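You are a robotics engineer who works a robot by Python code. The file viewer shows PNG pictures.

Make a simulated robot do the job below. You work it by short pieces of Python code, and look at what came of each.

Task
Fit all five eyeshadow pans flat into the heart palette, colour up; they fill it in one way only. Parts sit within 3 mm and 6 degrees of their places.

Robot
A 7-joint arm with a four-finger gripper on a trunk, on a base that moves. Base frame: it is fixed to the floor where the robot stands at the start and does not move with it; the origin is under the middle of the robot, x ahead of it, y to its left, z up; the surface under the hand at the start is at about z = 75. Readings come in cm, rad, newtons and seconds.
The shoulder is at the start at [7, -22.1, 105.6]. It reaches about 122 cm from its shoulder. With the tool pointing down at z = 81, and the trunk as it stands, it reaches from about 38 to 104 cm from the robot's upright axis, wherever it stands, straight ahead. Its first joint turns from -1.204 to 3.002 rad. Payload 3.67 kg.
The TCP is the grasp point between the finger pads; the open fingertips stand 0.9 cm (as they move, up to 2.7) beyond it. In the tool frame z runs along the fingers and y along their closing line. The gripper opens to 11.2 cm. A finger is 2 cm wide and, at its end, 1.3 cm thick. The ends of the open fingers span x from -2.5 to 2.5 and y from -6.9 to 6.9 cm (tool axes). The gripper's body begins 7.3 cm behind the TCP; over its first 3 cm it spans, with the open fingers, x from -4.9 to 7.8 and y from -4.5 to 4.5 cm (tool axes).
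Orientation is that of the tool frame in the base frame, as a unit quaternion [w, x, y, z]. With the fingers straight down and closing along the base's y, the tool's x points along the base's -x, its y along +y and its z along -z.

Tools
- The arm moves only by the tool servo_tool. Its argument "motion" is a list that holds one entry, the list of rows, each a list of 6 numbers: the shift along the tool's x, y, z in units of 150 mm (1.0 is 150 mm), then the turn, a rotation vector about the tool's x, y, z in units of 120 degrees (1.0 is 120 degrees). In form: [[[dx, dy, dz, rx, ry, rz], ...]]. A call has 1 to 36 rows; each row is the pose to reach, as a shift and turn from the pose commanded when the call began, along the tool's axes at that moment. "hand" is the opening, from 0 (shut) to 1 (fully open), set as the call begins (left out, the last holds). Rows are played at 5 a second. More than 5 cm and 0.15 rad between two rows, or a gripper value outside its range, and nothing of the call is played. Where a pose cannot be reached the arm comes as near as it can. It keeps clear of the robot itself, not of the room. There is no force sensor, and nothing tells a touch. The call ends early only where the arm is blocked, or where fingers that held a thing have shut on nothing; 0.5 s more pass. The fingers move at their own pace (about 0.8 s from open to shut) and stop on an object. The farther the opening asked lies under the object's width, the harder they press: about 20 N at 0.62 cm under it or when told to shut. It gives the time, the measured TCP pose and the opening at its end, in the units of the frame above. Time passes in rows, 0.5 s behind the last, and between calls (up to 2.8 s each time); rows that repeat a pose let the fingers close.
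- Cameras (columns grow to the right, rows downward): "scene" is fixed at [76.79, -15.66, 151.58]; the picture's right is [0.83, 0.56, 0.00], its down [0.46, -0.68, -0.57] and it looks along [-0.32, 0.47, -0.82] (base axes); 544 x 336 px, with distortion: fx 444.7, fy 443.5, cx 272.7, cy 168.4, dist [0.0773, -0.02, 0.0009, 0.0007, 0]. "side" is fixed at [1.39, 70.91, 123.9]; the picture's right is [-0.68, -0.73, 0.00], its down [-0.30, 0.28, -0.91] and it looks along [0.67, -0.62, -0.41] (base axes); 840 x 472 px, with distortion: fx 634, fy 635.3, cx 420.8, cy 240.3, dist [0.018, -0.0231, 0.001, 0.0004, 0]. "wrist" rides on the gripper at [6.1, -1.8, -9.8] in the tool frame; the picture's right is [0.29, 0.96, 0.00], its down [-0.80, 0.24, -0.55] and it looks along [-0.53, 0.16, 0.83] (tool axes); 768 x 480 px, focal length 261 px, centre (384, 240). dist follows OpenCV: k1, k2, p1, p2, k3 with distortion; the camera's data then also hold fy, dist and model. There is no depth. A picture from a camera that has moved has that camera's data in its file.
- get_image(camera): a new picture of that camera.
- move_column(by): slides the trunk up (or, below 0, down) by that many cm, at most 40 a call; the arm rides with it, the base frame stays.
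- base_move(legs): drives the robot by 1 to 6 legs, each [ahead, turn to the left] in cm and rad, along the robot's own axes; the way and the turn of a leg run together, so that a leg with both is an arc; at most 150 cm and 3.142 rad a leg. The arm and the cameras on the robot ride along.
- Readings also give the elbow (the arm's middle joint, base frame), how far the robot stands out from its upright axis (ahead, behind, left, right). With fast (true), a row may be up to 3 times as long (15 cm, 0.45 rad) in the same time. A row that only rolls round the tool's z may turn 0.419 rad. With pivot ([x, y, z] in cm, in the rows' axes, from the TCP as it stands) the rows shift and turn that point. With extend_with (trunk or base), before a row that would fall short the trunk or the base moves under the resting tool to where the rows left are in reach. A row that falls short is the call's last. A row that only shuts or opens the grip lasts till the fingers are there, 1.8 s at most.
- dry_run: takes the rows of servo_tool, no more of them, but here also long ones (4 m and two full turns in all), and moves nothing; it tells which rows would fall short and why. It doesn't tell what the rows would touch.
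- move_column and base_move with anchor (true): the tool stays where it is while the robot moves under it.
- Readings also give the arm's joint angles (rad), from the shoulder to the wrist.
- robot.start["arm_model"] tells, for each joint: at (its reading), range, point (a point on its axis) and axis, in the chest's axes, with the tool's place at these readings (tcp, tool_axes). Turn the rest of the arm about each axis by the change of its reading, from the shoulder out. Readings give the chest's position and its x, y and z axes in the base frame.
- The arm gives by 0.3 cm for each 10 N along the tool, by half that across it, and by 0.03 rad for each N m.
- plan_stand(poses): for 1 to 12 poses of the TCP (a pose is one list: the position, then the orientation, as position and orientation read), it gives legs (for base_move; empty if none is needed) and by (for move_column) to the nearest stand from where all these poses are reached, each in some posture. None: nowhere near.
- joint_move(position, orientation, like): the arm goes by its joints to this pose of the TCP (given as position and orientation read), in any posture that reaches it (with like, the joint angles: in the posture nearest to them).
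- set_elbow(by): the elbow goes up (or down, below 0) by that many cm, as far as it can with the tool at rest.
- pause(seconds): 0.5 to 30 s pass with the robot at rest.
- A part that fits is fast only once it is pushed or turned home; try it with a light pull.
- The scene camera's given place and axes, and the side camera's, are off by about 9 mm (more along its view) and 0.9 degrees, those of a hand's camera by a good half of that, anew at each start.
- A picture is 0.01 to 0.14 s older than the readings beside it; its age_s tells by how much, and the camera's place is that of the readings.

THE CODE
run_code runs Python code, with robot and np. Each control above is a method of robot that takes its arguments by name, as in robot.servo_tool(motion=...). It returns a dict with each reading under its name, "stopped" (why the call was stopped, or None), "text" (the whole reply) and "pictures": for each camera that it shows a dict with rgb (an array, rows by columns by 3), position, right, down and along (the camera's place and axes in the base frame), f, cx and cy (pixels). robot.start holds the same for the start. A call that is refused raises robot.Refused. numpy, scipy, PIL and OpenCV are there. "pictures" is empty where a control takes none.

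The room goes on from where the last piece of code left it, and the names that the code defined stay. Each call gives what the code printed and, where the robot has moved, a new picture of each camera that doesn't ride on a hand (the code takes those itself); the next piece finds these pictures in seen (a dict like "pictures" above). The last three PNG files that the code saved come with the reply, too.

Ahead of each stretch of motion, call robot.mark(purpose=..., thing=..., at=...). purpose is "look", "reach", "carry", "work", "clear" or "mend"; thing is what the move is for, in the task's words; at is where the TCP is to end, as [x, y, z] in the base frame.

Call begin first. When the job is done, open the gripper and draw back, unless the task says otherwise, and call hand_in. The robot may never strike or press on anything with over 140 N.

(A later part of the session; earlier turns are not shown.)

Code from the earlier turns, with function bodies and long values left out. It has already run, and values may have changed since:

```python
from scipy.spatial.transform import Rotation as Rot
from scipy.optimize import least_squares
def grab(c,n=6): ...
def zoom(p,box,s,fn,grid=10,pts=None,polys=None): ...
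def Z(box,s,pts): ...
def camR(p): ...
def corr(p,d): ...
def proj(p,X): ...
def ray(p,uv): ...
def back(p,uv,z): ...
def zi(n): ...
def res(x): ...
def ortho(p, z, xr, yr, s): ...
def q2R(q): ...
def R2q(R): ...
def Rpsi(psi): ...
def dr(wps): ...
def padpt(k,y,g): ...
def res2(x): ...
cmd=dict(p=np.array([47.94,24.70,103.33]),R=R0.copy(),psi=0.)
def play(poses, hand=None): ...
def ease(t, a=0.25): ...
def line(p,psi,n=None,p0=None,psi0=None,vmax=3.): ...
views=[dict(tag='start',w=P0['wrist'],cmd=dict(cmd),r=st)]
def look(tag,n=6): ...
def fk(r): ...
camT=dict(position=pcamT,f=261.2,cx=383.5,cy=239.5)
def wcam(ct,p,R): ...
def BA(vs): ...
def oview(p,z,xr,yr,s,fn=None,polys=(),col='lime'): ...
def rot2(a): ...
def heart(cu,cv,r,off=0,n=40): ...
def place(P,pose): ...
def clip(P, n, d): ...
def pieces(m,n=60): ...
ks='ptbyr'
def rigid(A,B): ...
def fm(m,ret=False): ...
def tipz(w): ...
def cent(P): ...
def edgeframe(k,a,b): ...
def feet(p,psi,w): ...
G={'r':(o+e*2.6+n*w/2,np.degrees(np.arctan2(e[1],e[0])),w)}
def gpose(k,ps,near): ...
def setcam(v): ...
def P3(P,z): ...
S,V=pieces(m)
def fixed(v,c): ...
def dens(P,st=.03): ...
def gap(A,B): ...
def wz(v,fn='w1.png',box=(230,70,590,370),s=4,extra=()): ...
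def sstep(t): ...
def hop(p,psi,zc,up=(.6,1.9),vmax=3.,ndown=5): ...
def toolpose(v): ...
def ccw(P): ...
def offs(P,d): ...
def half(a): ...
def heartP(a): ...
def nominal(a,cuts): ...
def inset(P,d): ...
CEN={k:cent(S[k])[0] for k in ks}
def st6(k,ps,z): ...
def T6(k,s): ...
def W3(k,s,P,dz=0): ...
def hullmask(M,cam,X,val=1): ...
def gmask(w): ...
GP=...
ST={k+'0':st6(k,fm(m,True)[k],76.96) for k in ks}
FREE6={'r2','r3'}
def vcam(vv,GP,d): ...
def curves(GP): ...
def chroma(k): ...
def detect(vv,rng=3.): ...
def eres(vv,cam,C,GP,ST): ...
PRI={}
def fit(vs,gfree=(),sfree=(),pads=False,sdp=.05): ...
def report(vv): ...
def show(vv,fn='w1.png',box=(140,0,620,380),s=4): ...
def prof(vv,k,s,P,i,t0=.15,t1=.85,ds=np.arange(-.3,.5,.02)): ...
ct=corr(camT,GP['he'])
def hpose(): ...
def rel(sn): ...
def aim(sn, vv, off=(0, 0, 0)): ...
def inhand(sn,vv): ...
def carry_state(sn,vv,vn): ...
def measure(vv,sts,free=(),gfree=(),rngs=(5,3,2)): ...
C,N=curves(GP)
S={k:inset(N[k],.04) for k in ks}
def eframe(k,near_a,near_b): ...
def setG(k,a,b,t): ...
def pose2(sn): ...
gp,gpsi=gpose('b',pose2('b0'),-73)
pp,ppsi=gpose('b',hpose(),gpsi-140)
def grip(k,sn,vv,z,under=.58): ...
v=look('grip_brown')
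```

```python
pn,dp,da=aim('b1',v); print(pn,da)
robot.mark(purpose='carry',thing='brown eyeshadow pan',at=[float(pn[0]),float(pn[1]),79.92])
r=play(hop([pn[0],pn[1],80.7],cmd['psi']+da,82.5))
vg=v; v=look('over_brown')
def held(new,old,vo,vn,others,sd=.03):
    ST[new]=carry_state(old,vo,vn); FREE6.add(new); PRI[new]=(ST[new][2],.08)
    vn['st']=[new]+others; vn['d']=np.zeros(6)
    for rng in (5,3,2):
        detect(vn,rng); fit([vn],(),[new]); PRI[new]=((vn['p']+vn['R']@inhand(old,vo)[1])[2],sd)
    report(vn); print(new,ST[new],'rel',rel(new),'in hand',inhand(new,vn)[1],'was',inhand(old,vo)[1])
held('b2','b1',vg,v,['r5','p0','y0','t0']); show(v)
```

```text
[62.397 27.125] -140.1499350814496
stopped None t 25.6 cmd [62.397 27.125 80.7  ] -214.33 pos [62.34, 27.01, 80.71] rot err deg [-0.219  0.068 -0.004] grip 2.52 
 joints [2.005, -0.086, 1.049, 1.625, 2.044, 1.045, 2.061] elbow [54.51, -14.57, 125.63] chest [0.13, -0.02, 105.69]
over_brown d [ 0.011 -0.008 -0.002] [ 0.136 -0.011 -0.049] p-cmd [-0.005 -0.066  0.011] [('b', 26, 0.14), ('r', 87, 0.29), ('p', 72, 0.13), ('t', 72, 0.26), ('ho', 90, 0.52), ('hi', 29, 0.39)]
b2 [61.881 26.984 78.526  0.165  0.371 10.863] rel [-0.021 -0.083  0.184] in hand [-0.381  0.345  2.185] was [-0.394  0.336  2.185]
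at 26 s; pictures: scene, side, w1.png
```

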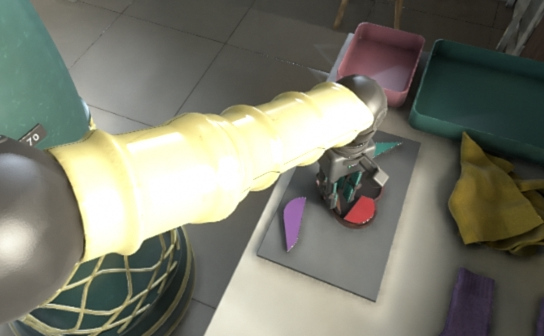

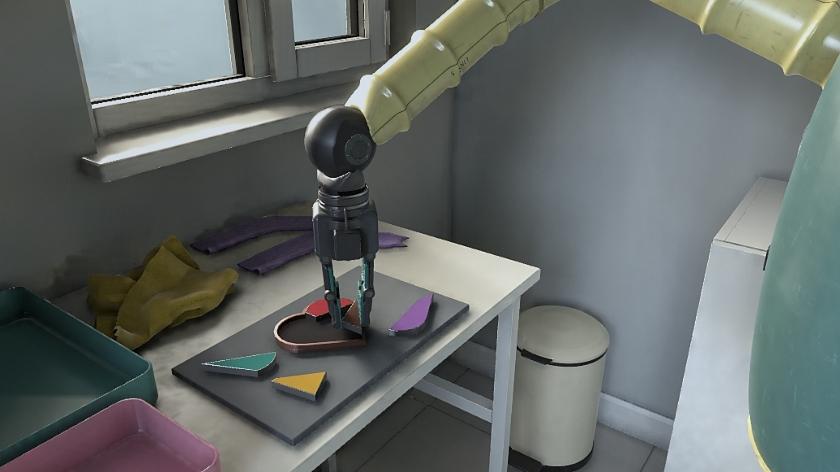

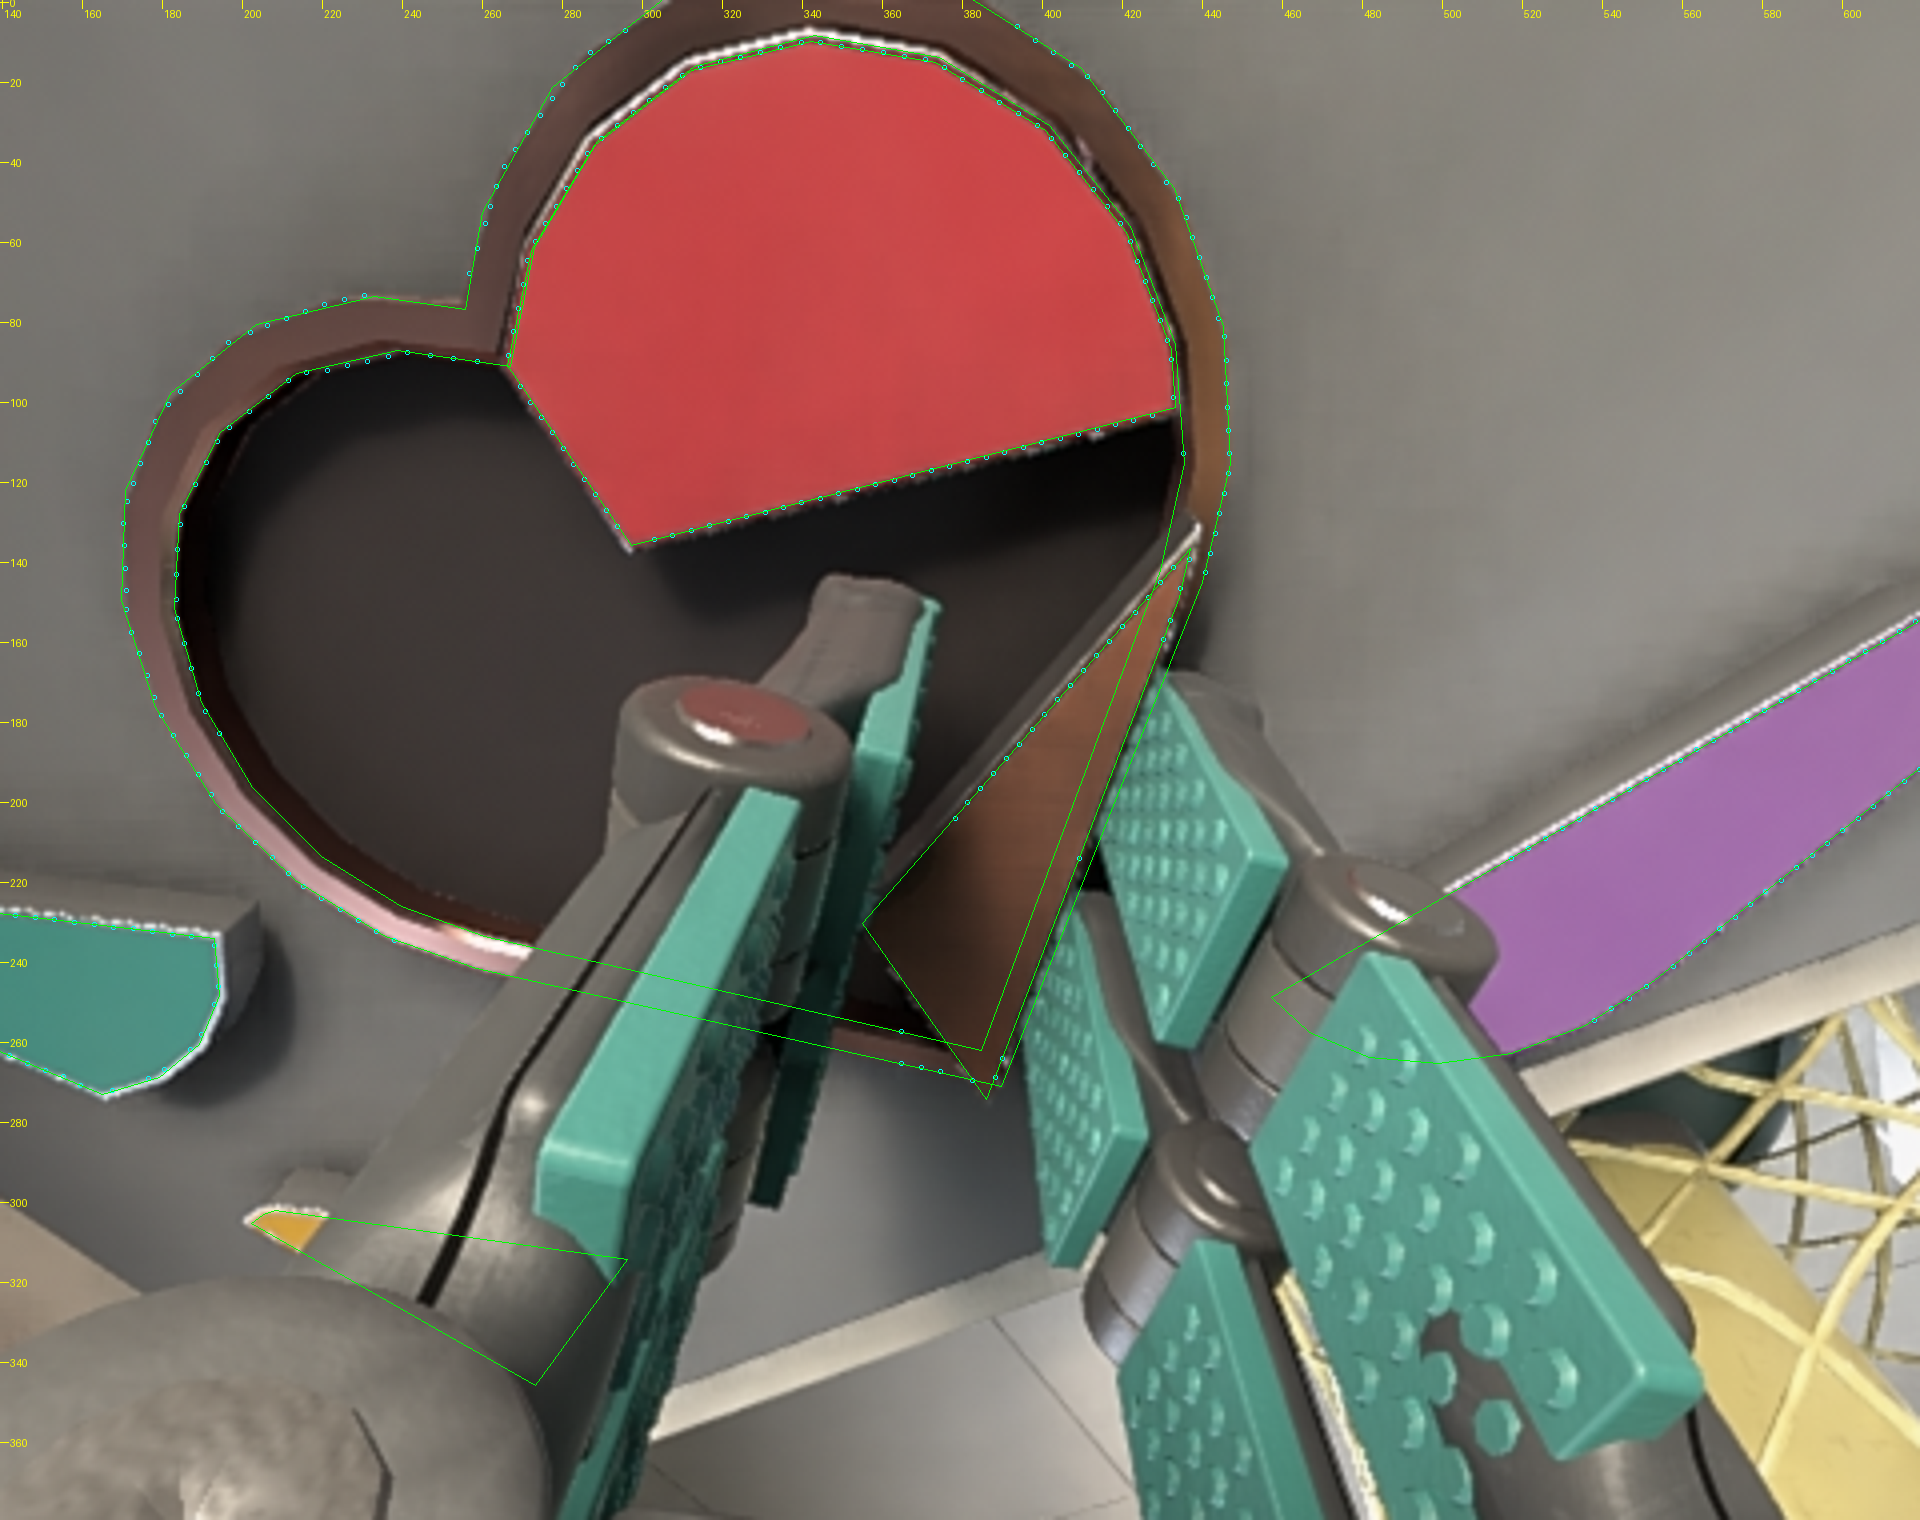

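```python
def refit(vs=None):
    global C,N,S,ct
    vs=vs or [q for q in views if 'st' in q]
    for q in vs: detect(q,2)
    fit(vs,list(GP),sorted({s for q in vs for s in q['st']}),pads=True)
    C,N=curves(GP); S={k:inset(N[k],.04) for k in ks}; ct=corr(camT,GP['he']); ct['f']=GP['f'][0]; print(GP)
refit(); print(rel('r5'),rel('b2'),ST['b2']); report(v)
pn,dp,da=aim('b2',v,(-.01,0,0)); print(pn,dp,da)
tg=cmd['p'][:2]+dp; psi=cmd['psi']+da; zf=79.90-(v['p'][2]-cmd['p'][2])+(GP['h'][2]-77.21)
r=play([(np.r_[tg,z],psi) for z in(80.5,80.3,80.08,zf)])
v0=v; v=look('in_brown'); held('b3','b2',v0,v,['r5','p0','y0','t0']); show(v)
```

```text
{'he': array([-0.086,  0.13 ,  0.894,  0.011, -0.001,  0.006]), 'f': array([261.283]), 'a': array([7.398]), 'cuts': array([  2.837,  27.584,   3.602,  68.084,   8.334, 105.725]), 'ci': array([0.102]), 'g': array([0.016]), 'W': array([0.479]), 'zt': array([76.911]), 'h': array([58.37 , 28.365, 77.173,  0.   ,  0.   , 10.744]), 'hh': array([1.207]), 'zp': array([77.442])}
[ 0.033 -0.007 -0.168] [ 0.    -0.086  0.151] [61.909 26.999 78.529  0.167  0.53  10.895]
over_brown d [ 0.013  0.027 -0.002] [ 0.036 -0.006 -0.058] p-cmd [-0.004 -0.031  0.011] [('b', 25, 0.12), ('r', 87, 0.09), ('p', 72, 0.15), ('t', 72, 0.15), ('ho', 86, 0.49), ('hi', 28, 0.36)]
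[62.367 27.174] [-0.026  0.081] -0.150750381313685
stopped None t 26.7 cmd [62.371 27.206 79.852] -214.48 pos [62.4, 27.22, 79.98] rot err deg [-0.185  0.177  0.146] grip 2.52 
 joints [1.997, -0.091, 1.042, 1.621, 2.037, 1.038, 2.063] elbow [54.65, -14.46, 125.06] chest [0.13, -0.03, 105.69]
in_brown d [-0.05  -0.007 -0.044] [-0.132  0.037 -0.076] p-cmd [ 0.024 -0.051  0.052] [('b', 25, 0.16), ('r', 91, 0.1), ('p', 78, 0.14), ('t', 78, 0.16), ('ho', 95, 0.53), ('hi', 37, 0.37)]
b3 [61.914 27.063 77.724  0.4    0.325 10.821] rel [ 0.017 -0.024  0.077] in hand [-0.349  0.34   2.181] was [-0.35   0.343  2.183]
at 27 s; pictures: scene, side, w1.png
```

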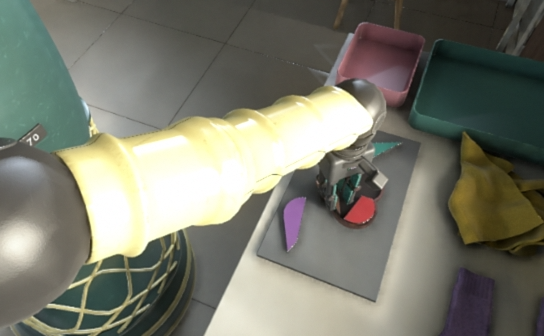

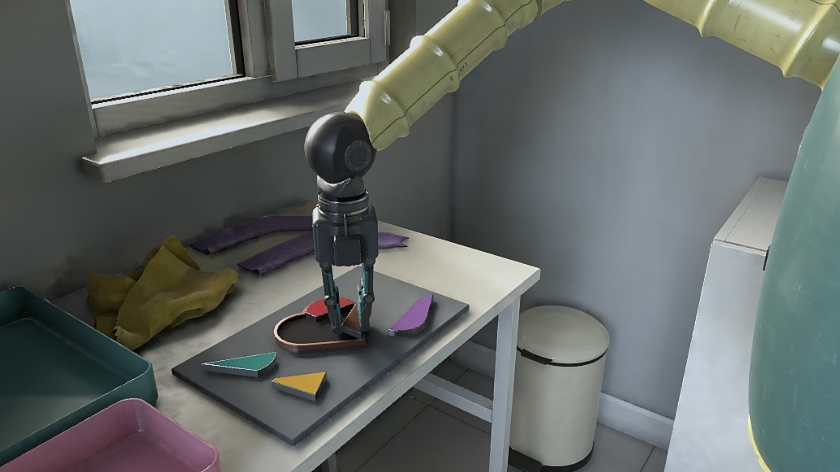

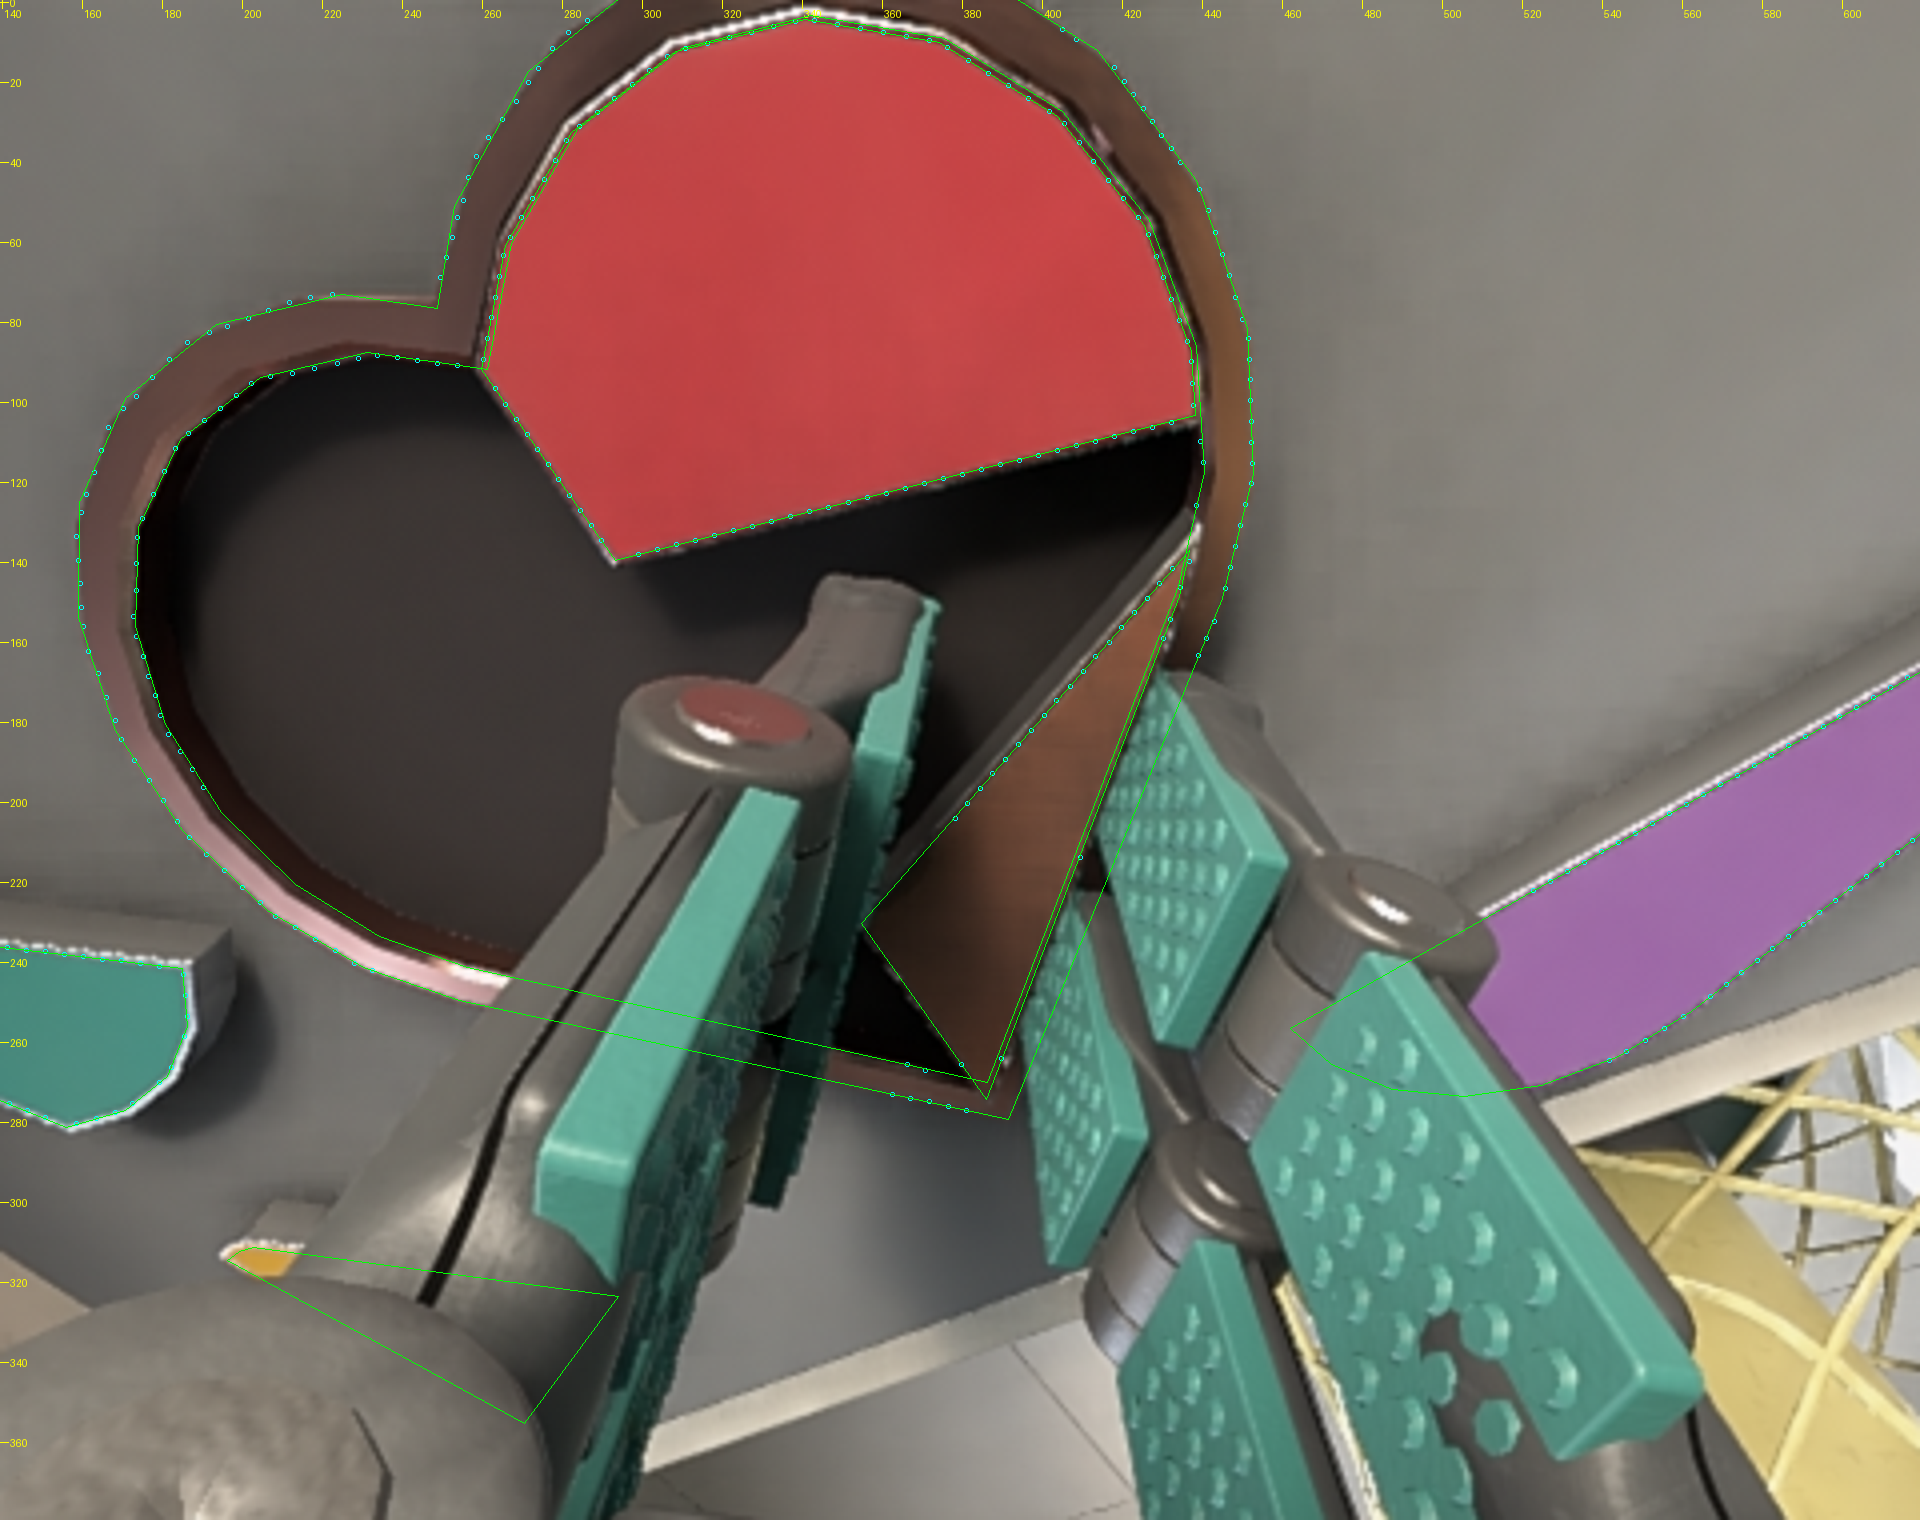

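```python
robot.mark(purpose='clear',thing='brown eyeshadow pan',at=[float(c) for c in cmd['p']])
r=play([(cmd['p']-[.02,0,.03],cmd['psi'])]*2,hand=3.2/11.2)
v0=v; v=look('rel_brown'); ST['b5']=st6('b',hpose(),77.44); FREE6.add('b5')
measure(v,['b5','r5','p0','t0','y0'],['b5']); 
FREE6.discard('b5'); ST['b5'][2:5]=[77.44,0,0]; measure(v,['b5','r5','p0','t0','y0'],['b5']); show(v)
zoom(v['side'],(265,260,405,360),9,'si.png')
eframe('y','y0','y1'); eframe('p','p1','p2'); eframe('t','t2','t0');
```

```text
stopped None t 27.4 cmd [62.351 27.206 79.822] -214.48 pos [62.39, 27.03, 79.84] rot err deg [-0.295  0.211  0.146] grip 3.28 
 joints [1.995, -0.091, 1.042, 1.623, 2.037, 1.037, 2.065] elbow [54.65, -14.46, 125.06] chest [0.13, -0.03, 105.69]
rel_brown d [-0.032 -0.012 -0.042] [-0.04  -0.011 -0.184] p-cmd [-0.031 -0.125 -0.042] [('b', 50, 0.11), ('r', 89, 0.08), ('p', 76, 0.17), ('t', 78, 0.17), ('ho', 98, 0.55), ('hi', 43, 0.35)]
b5 [61.921 27.101 77.457  0.075  0.077 11.153] rel [0.031 0.012 0.409] in hand [-0.34   0.197  2.324]
rel_brown d [-0.033 -0.012 -0.042] [-0.04  -0.012 -0.184] p-cmd [-0.031 -0.125 -0.042] [('b', 50, 0.11), ('r', 89, 0.08), ('p', 76, 0.17), ('t', 78, 0.17), ('ho', 98, 0.55), ('hi', 43, 0.35)]
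b5 [61.914 27.104 77.442  0.     0.    11.172] rel [0.024 0.016 0.427] in hand [-0.347  0.199  2.339]
y edge 4.6198611899294395 tops (along,h) [(np.float64(2.94), np.float64(5.97)), (np.float64(2.52), np.float64(5.84)), (np.float64(2.27), np.float64(5.65))] com 2.4422468975748135
p edge 9.28930366367706 tops (along,h) [(np.float64(5.68), np.float64(3.62)), (np.float64(4.54), np.float64(3.45)), (np.float64(6.81), np.float64(3.43))] com 4.201641337110404
t edge 9.147676523689066 tops (along,h) [(np.float64(6.6), np.float64(3.45)), (np.float64(7.61), np.float64(2.94)), (np.float64(8.43), np.float64(2.14))] com 5.552585353417983
at 27 s; pictures: scene, side, w1.png, si.png
```

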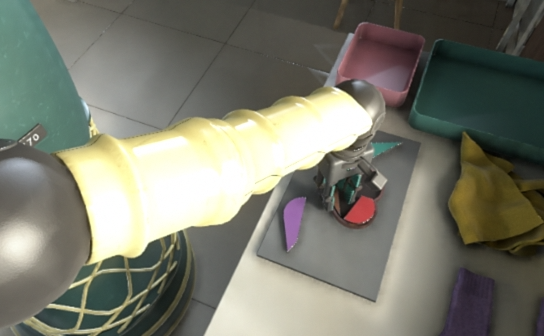

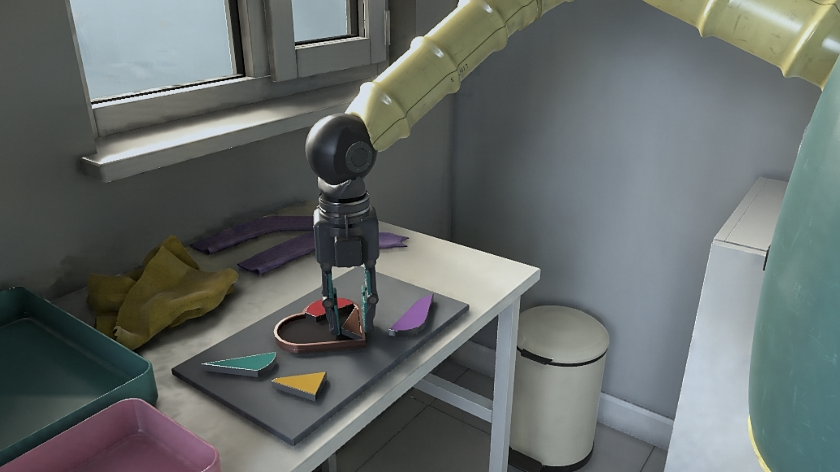

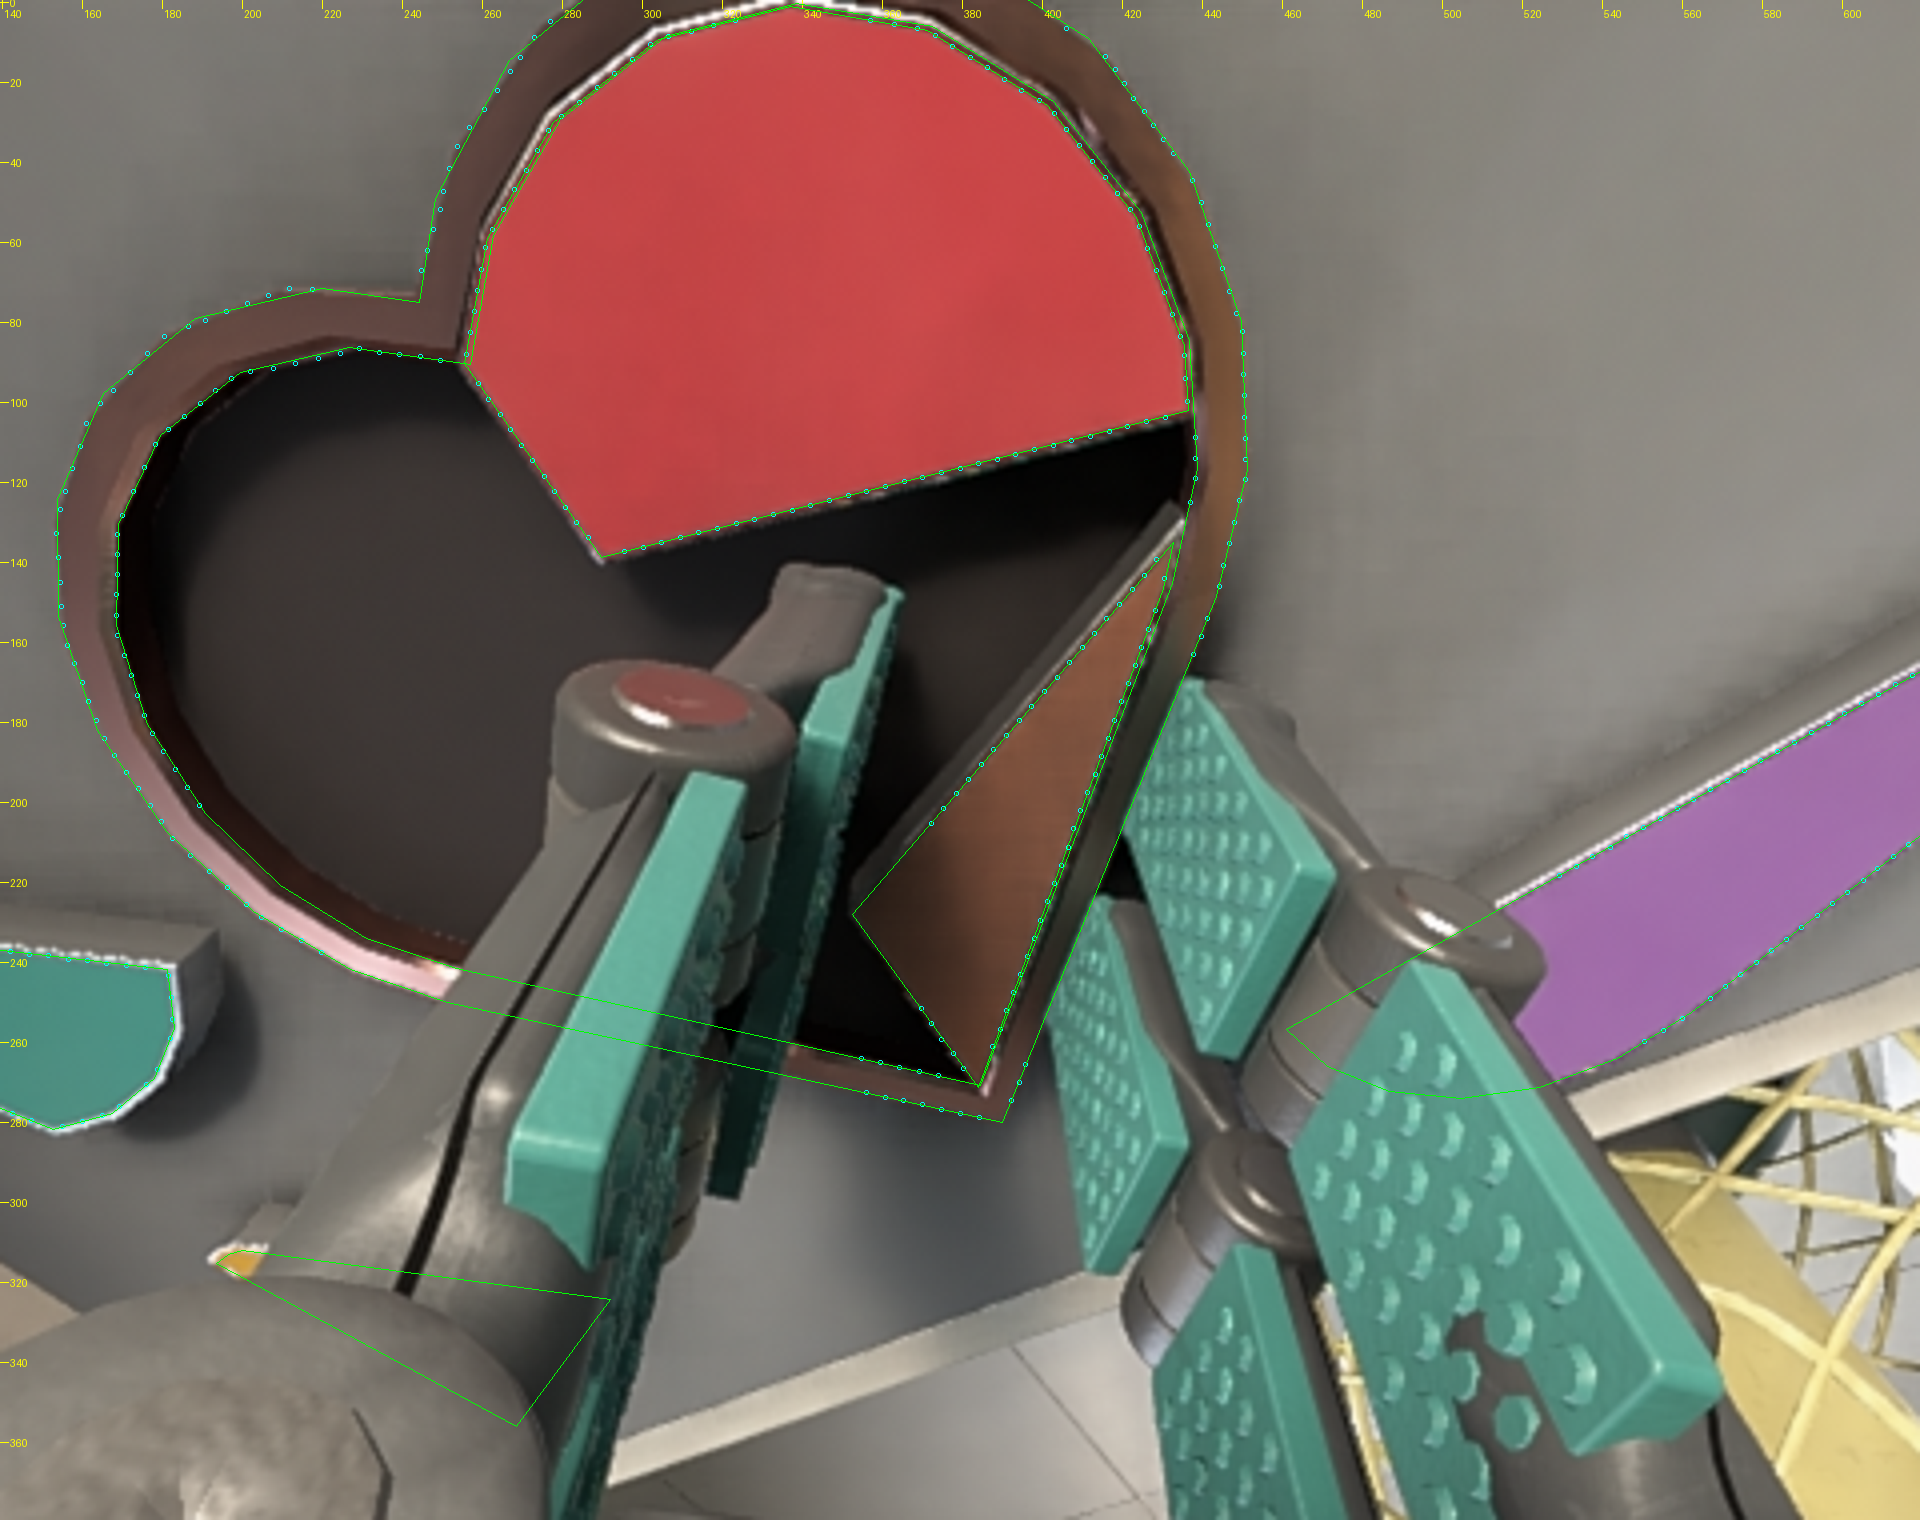

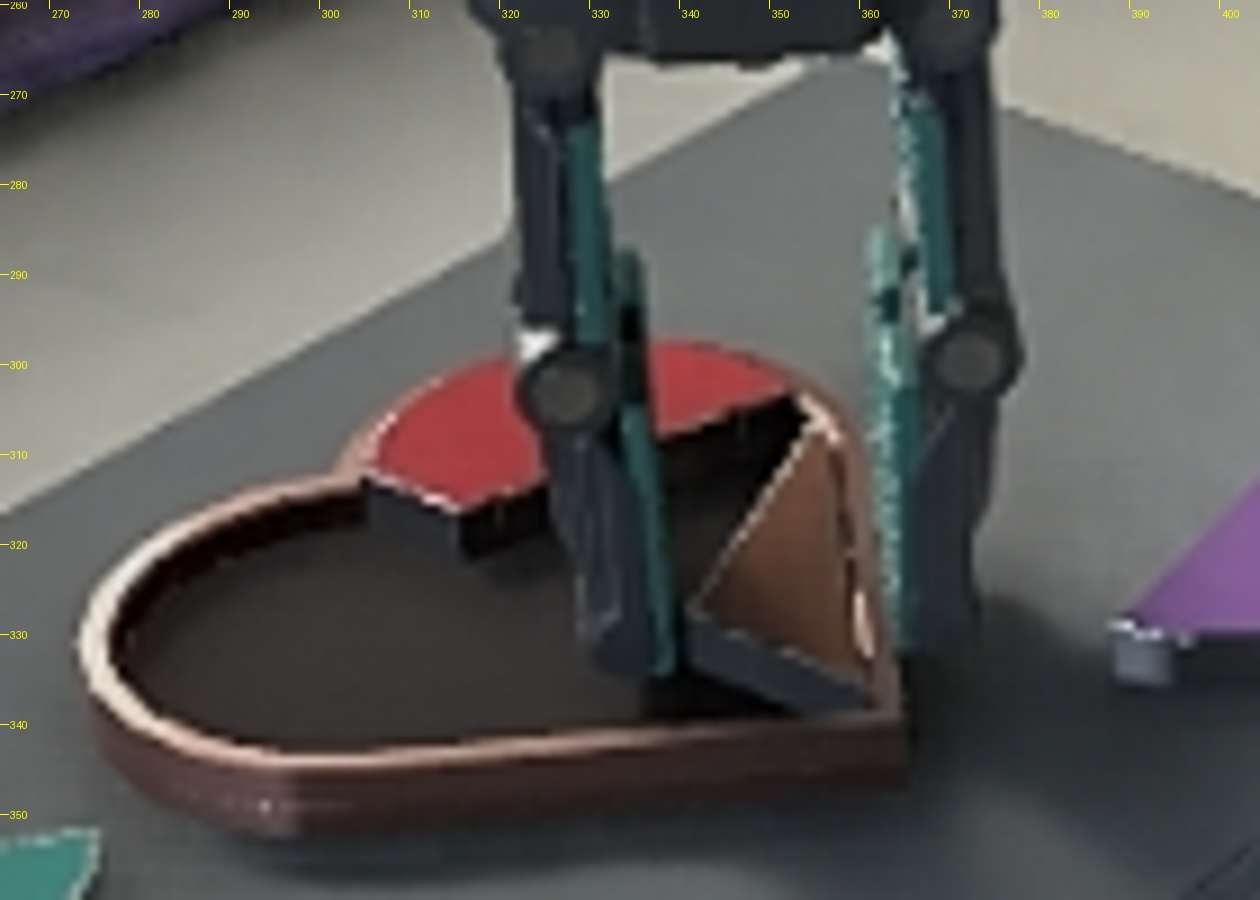

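```python
setG('y','y0','y1',1.6)
gp,gpsi=gpose('y',pose2('y0'),-52); pp,ppsi=gpose('y',hpose(),gpsi-117); print(gp,gpsi,pp,ppsi)
print('gap teal',min(gap(f,place(S['t'],pose2('t0'))) for f in feet(gp,gpsi,6.8)))
robot.mark(purpose='reach',thing='yellow eyeshadow pan',at=[float(gp[0]),float(gp[1]),79.0])
path=hop([gp[0],gp[1],80.1],gpsi,82.3,up=(.8,)); print(len(path))
oview(views[0]['cam'],76.92,(48,74),(20,50),40,'a.png',[place(S[s[0]],pose2(s)) for s in('y0','t0','b5','r5')]+feet(gp,gpsi,6.8)+feet(pp,ppsi,6.0))
```

```text
y edge 4.6198611899294395 tops (along,h) [(np.float64(2.94), np.float64(5.97)), (np.float64(2.52), np.float64(5.84)), (np.float64(2.27), np.float64(5.65))] com 2.4422468975748135
[57.083 38.902] -52.17097126219822 [64.103 26.374] -169.25558133359414
gap teal -0.21975853315563373
28
at 27 s; pictures: a.png
```

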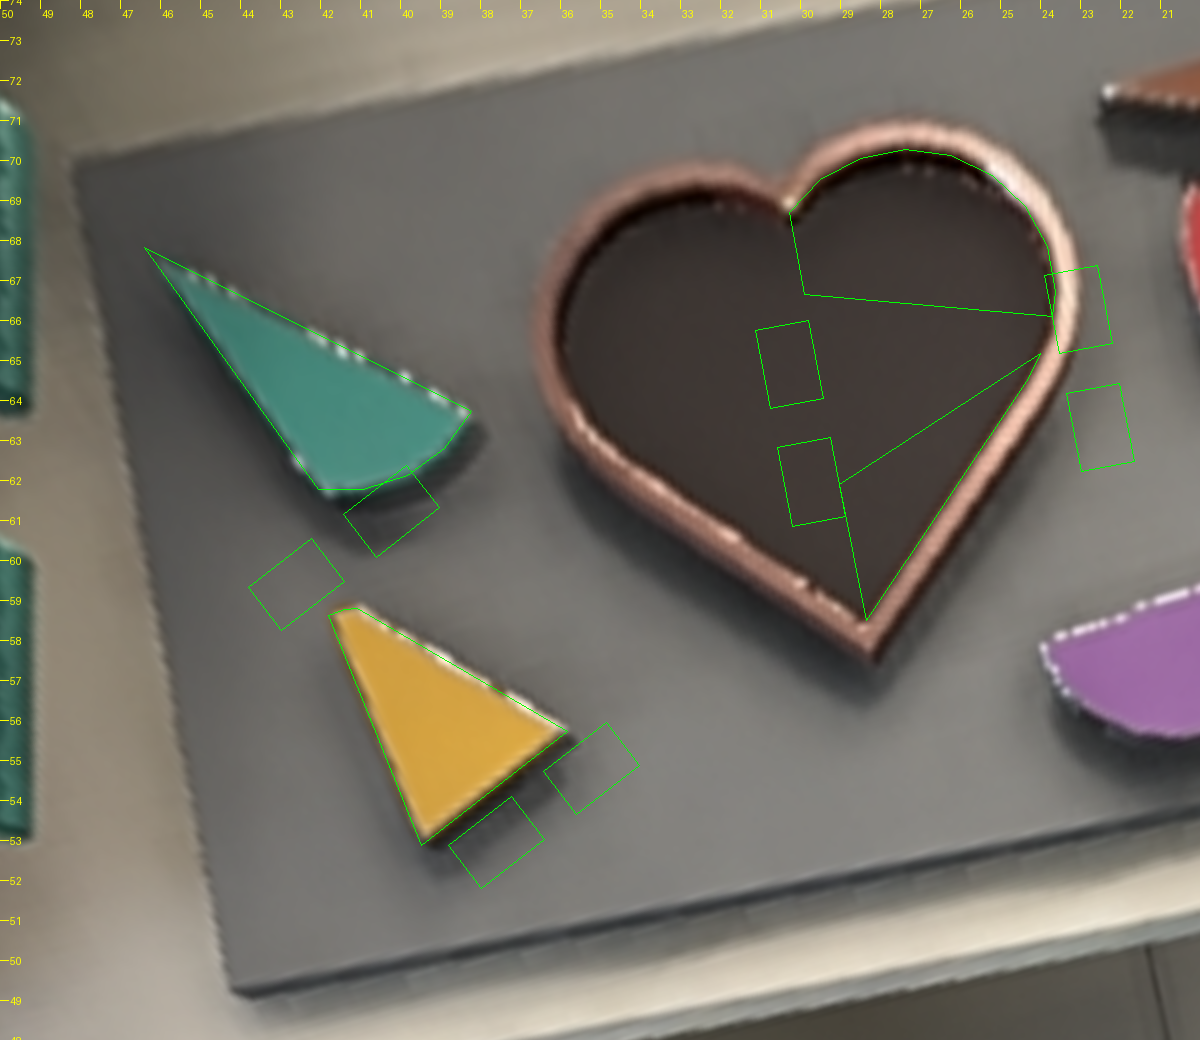

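```python
setG('y','y0','y1',3.9)
gp,gpsi=gpose('y',pose2('y0'),-52); pp,ppsi=gpose('y',hpose(),gpsi-117); print(gp,gpsi,pp,ppsi)
gt=min(gap(f,place(S['t'],pose2('t0'))) for f in feet(gp,gpsi,6.8)); print('gap teal',gt); assert gt>.4
robot.mark(purpose='clear',thing='brown eyeshadow pan',at=[float(c) for c in cmd['p']+[0,0,1.5]])
r=play([(cmd['p']+[0,0,z],cmd['psi']) for z in(.6,1.5)])
robot.mark(purpose='reach',thing='yellow eyeshadow pan',at=[float(gp[0]),float(gp[1]),79.0])
r=play(hop([gp[0],gp[1],80.1],gpsi,82.3,up=(0,))[1:],hand=6.8/11.2)
v=look('low_yellow'); measure(v,['y0','t0','b5','r5','p0'],['y0']); show(v)
```

```text
y edge 4.6198611899294395 tops (along,h) [(np.float64(2.94), np.float64(5.97)), (np.float64(2.52), np.float64(5.84)), (np.float64(2.27), np.float64(5.65))] com 2.4422468975748135
[55.672 40.718] -52.17097126219822 [66.362 26.803] -169.25558133359414
gap teal 0.8106847537043378
stopped None t 28.3 cmd [62.351 27.206 81.322] -214.48 pos [62.18, 27.23, 81.17] rot err deg [-0.219  0.068  0.146] grip 3.22 
 joints [2.009, -0.087, 1.054, 1.625, 2.047, 1.051, 2.061] elbow [54.38, -14.31, 125.79] chest [0.13, -0.02, 105.69]
stopped None t 34.0 cmd [55.672 40.718 80.1  ] -52.17 pos [55.63, 40.64, 79.84] rot err deg [-0.101 -0.206  0.117] grip 6.8 
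 joints [1.751, -0.246, 1.328, 1.459, 1.782, 1.311, -0.578] elbow [55.91, -6.26, 113.5] chest [0.13, -0.02, 105.69]
low_yellow d [-0.021  0.02  -0.02 ] [ 0.011  0.021 -0.012] p-cmd [-0.021 -0.02  -0.154] [('y', 58, 0.11), ('t', 5, 0.58), ('ho', 5, 0.74), ('hb', 9, 0.17), ('hi', 8, 0.86), ('hc', 9, 0.11)]
y0 [ 55.955  39.15   76.911   0.      0.    127.84 ] rel [ -6.539  13.257 117.095] in hand [-1.405 -0.708  3.038]
at 34 s; pictures: scene, side, w1.png
```

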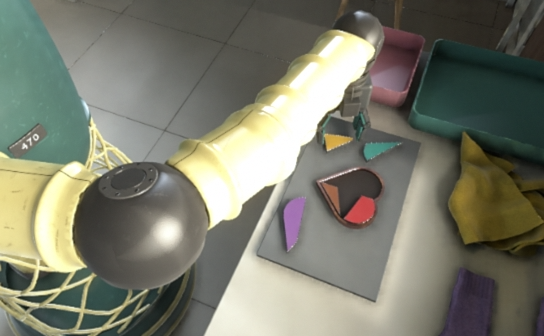

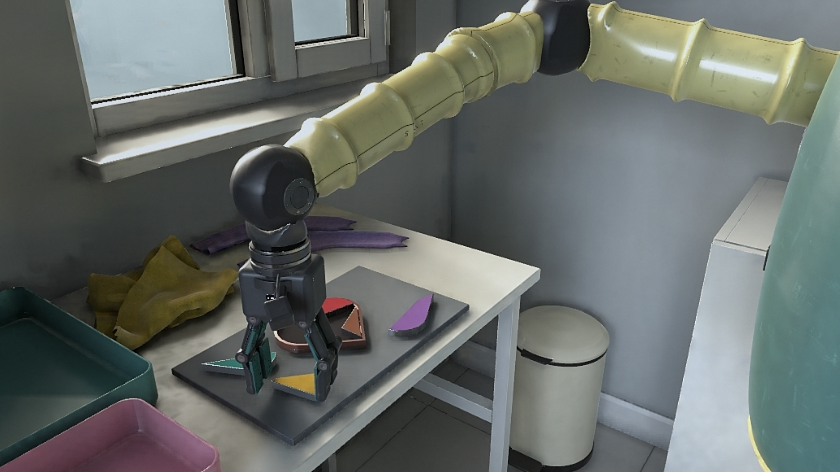

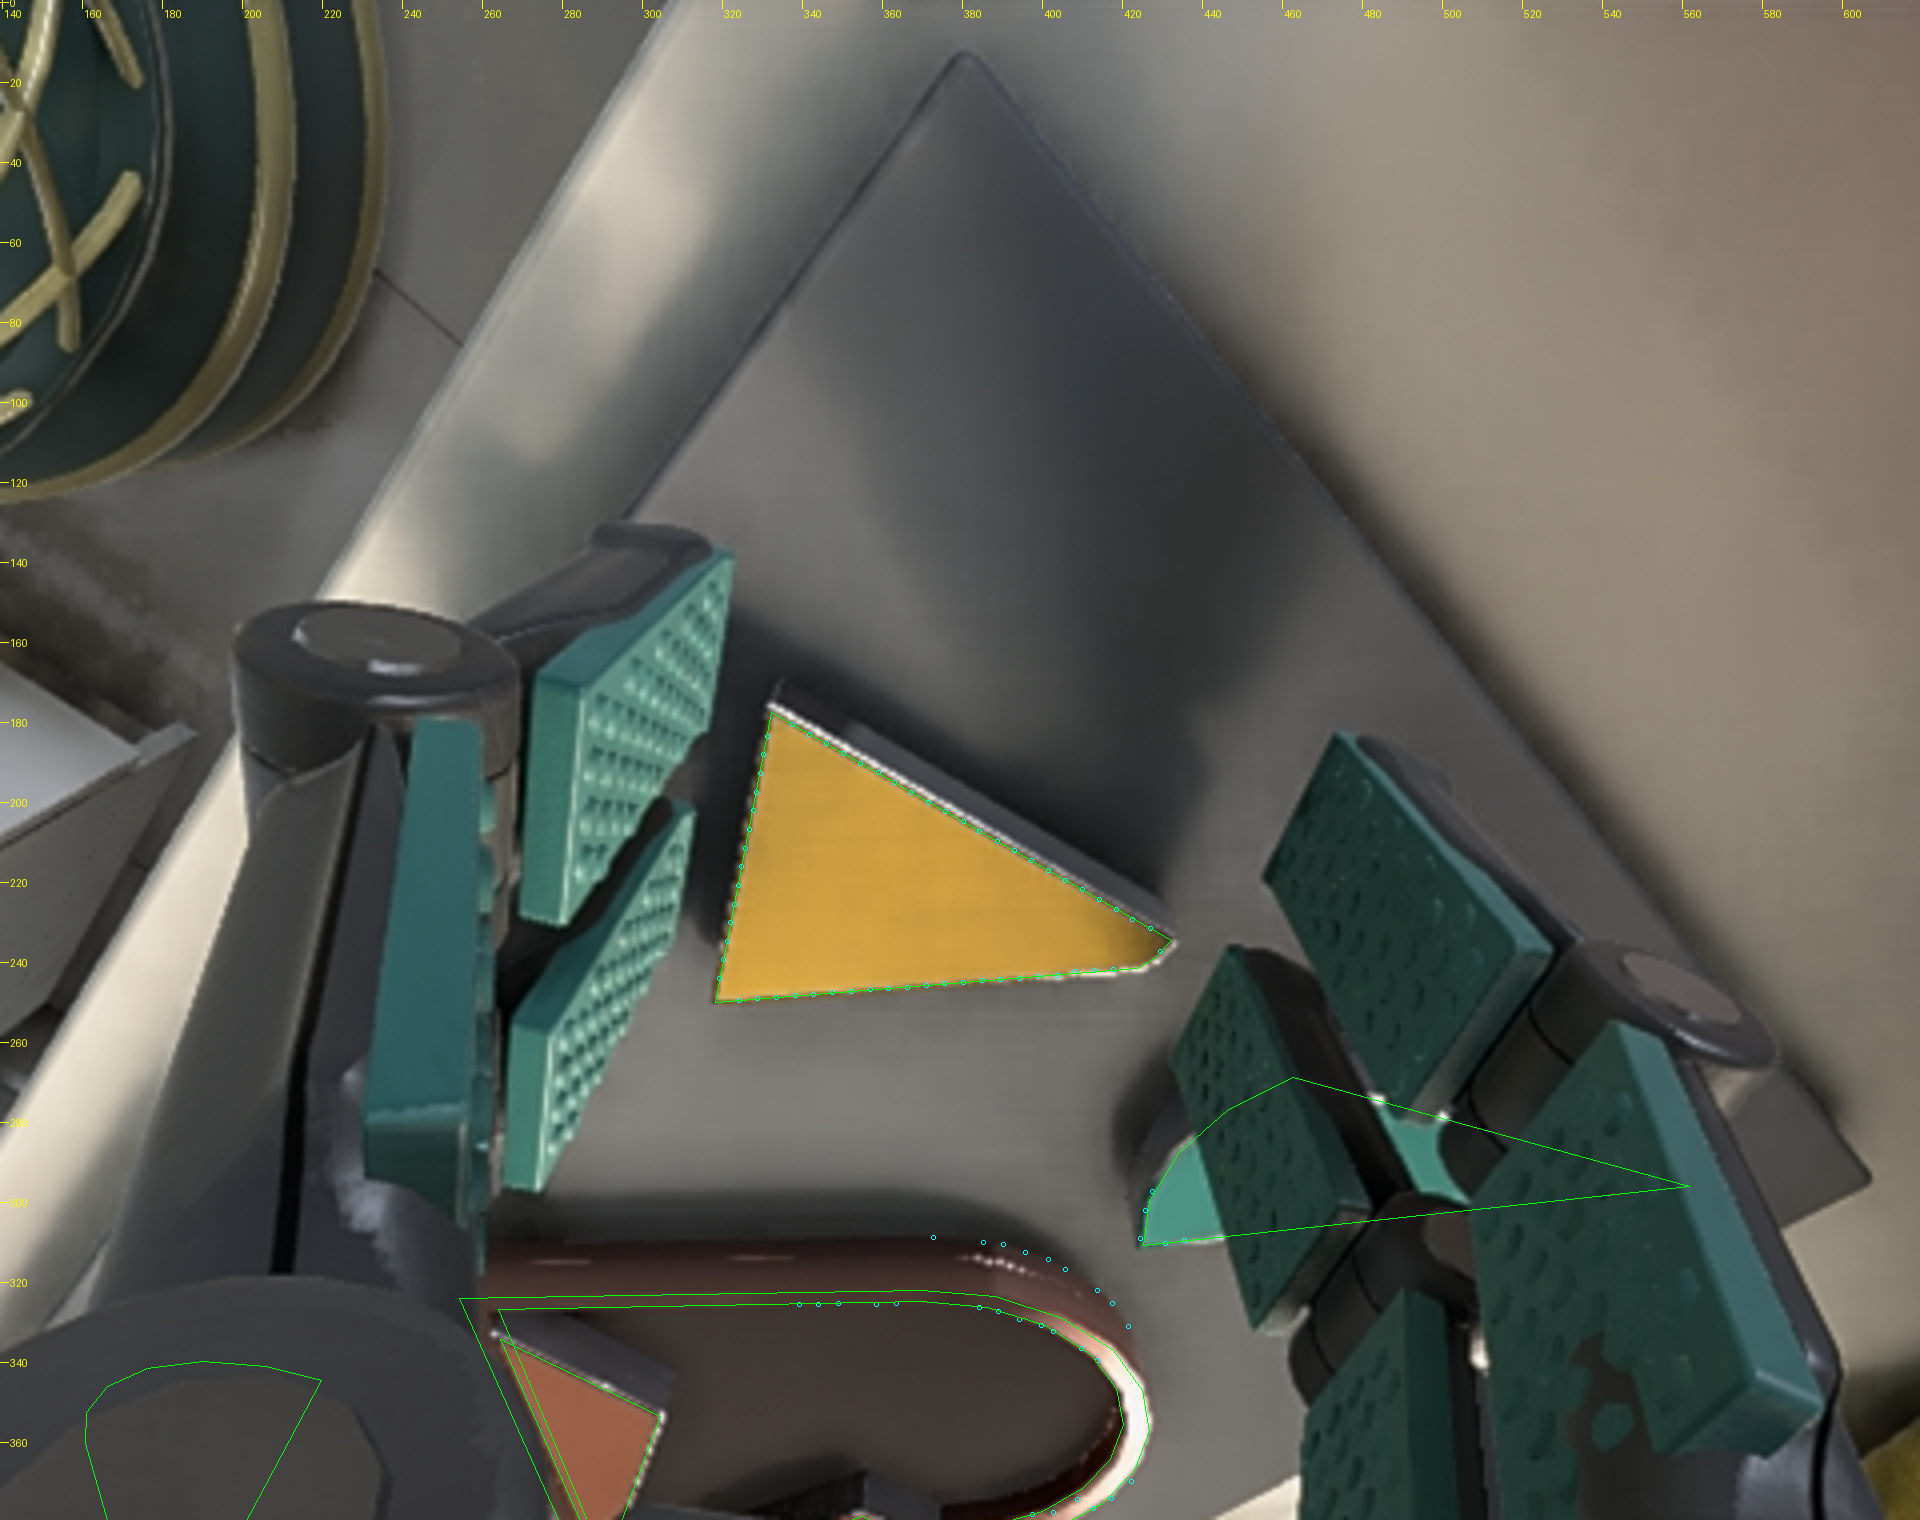

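```python
def tipfit(w,Lp,Rp,box=(140,0),s=4):
    def f(x):
        return np.concatenate([proj(ct,padpt(k,sg*(w/2+x[1]),[1,x[0],0]))[0]-uv for D,sg in[(Z(box,s,Lp),-1),(Z(box,s,Rp),1)] for k,uv in D.items()])
    q=least_squares(f,[2.5,.05]); print(w,q.x,np.abs(q.fun).max(),tipz(w))
tipfit(6.8,dict(a=(736,556),b=(710,730),c=(697,810)),dict(a=(1337,731),b=(1262,876),c=(1228,945),d=(1168,1060)))
tipfit(4.7,dict(a=(838,577)),dict(a=(1246,698),b=(1178,846),c=(1149,914),d=(1095,1032)))
tipfit(3.25,dict(a=(905,595)),dict(a=(1184,677),c=(1095,897)))
zg=GP['zt'][0]-.41+tipz(5.97)-.03; print(zg)
r=grip('y','y0',v,zg)
v=look('grip_yellow'); ST['y1']=ST['y0'].copy(); FREE6.add('y1'); PRI['y1']=(GP['zt'][0],.03)
measure(v,['y1','t0','b5','r5'],['y1']); show(v)
zoom(v['side'],(225,330,365,420),9,'si.png')
```

```text
6.8 [2.297 0.023] 1.0063766267077199 2.3413951602255767
4.7 [2.592 0.043] 0.5337978470881808 2.613921236087251
3.25 [2.658 0.022] 0.43300430908209364 2.678579361980693
78.94652851192288
stopped None t 35.0 cmd [55.762 40.757 79.054] -52.21 pos [55.66, 40.64, 78.82] rot err deg [-0.05  -0.103  0.154] grip 6.8 
 joints [1.742, -0.246, 1.318, 1.457, 1.773, 1.302, -0.576] elbow [56.31, -6.02, 113.12] chest [0.13, -0.01, 105.69]
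stopped None t 35.6 cmd [55.762 40.757 79.054] -52.21 pos [55.69, 40.64, 79.06] rot err deg [-0.05  -0.103  0.154] grip 6.01 
 joints [1.742, -0.248, 1.318, 1.457, 1.773, 1.302, -0.576] elbow [56.31, -6.02, 113.12] chest [0.13, -0.02, 105.69]
grip_yellow d [ 0.002 -0.006 -0.033] [ 0.005  0.019 -0.008] p-cmd [-0.019 -0.087 -0.082] [('y', 45, 0.1), ('t', 2, 0.79), ('ho', 1, 0.53), ('hb', 9, 0.16), ('hi', 3, 1.49), ('hc', 9, 0.22)]
y1 [ 55.913  39.105  76.911  -0.585  -0.042 127.722] rel [ -6.587  13.221 116.978] in hand [-1.341 -0.826  2.061]
at 36 s; pictures: scene, side, w1.png, si.png
```

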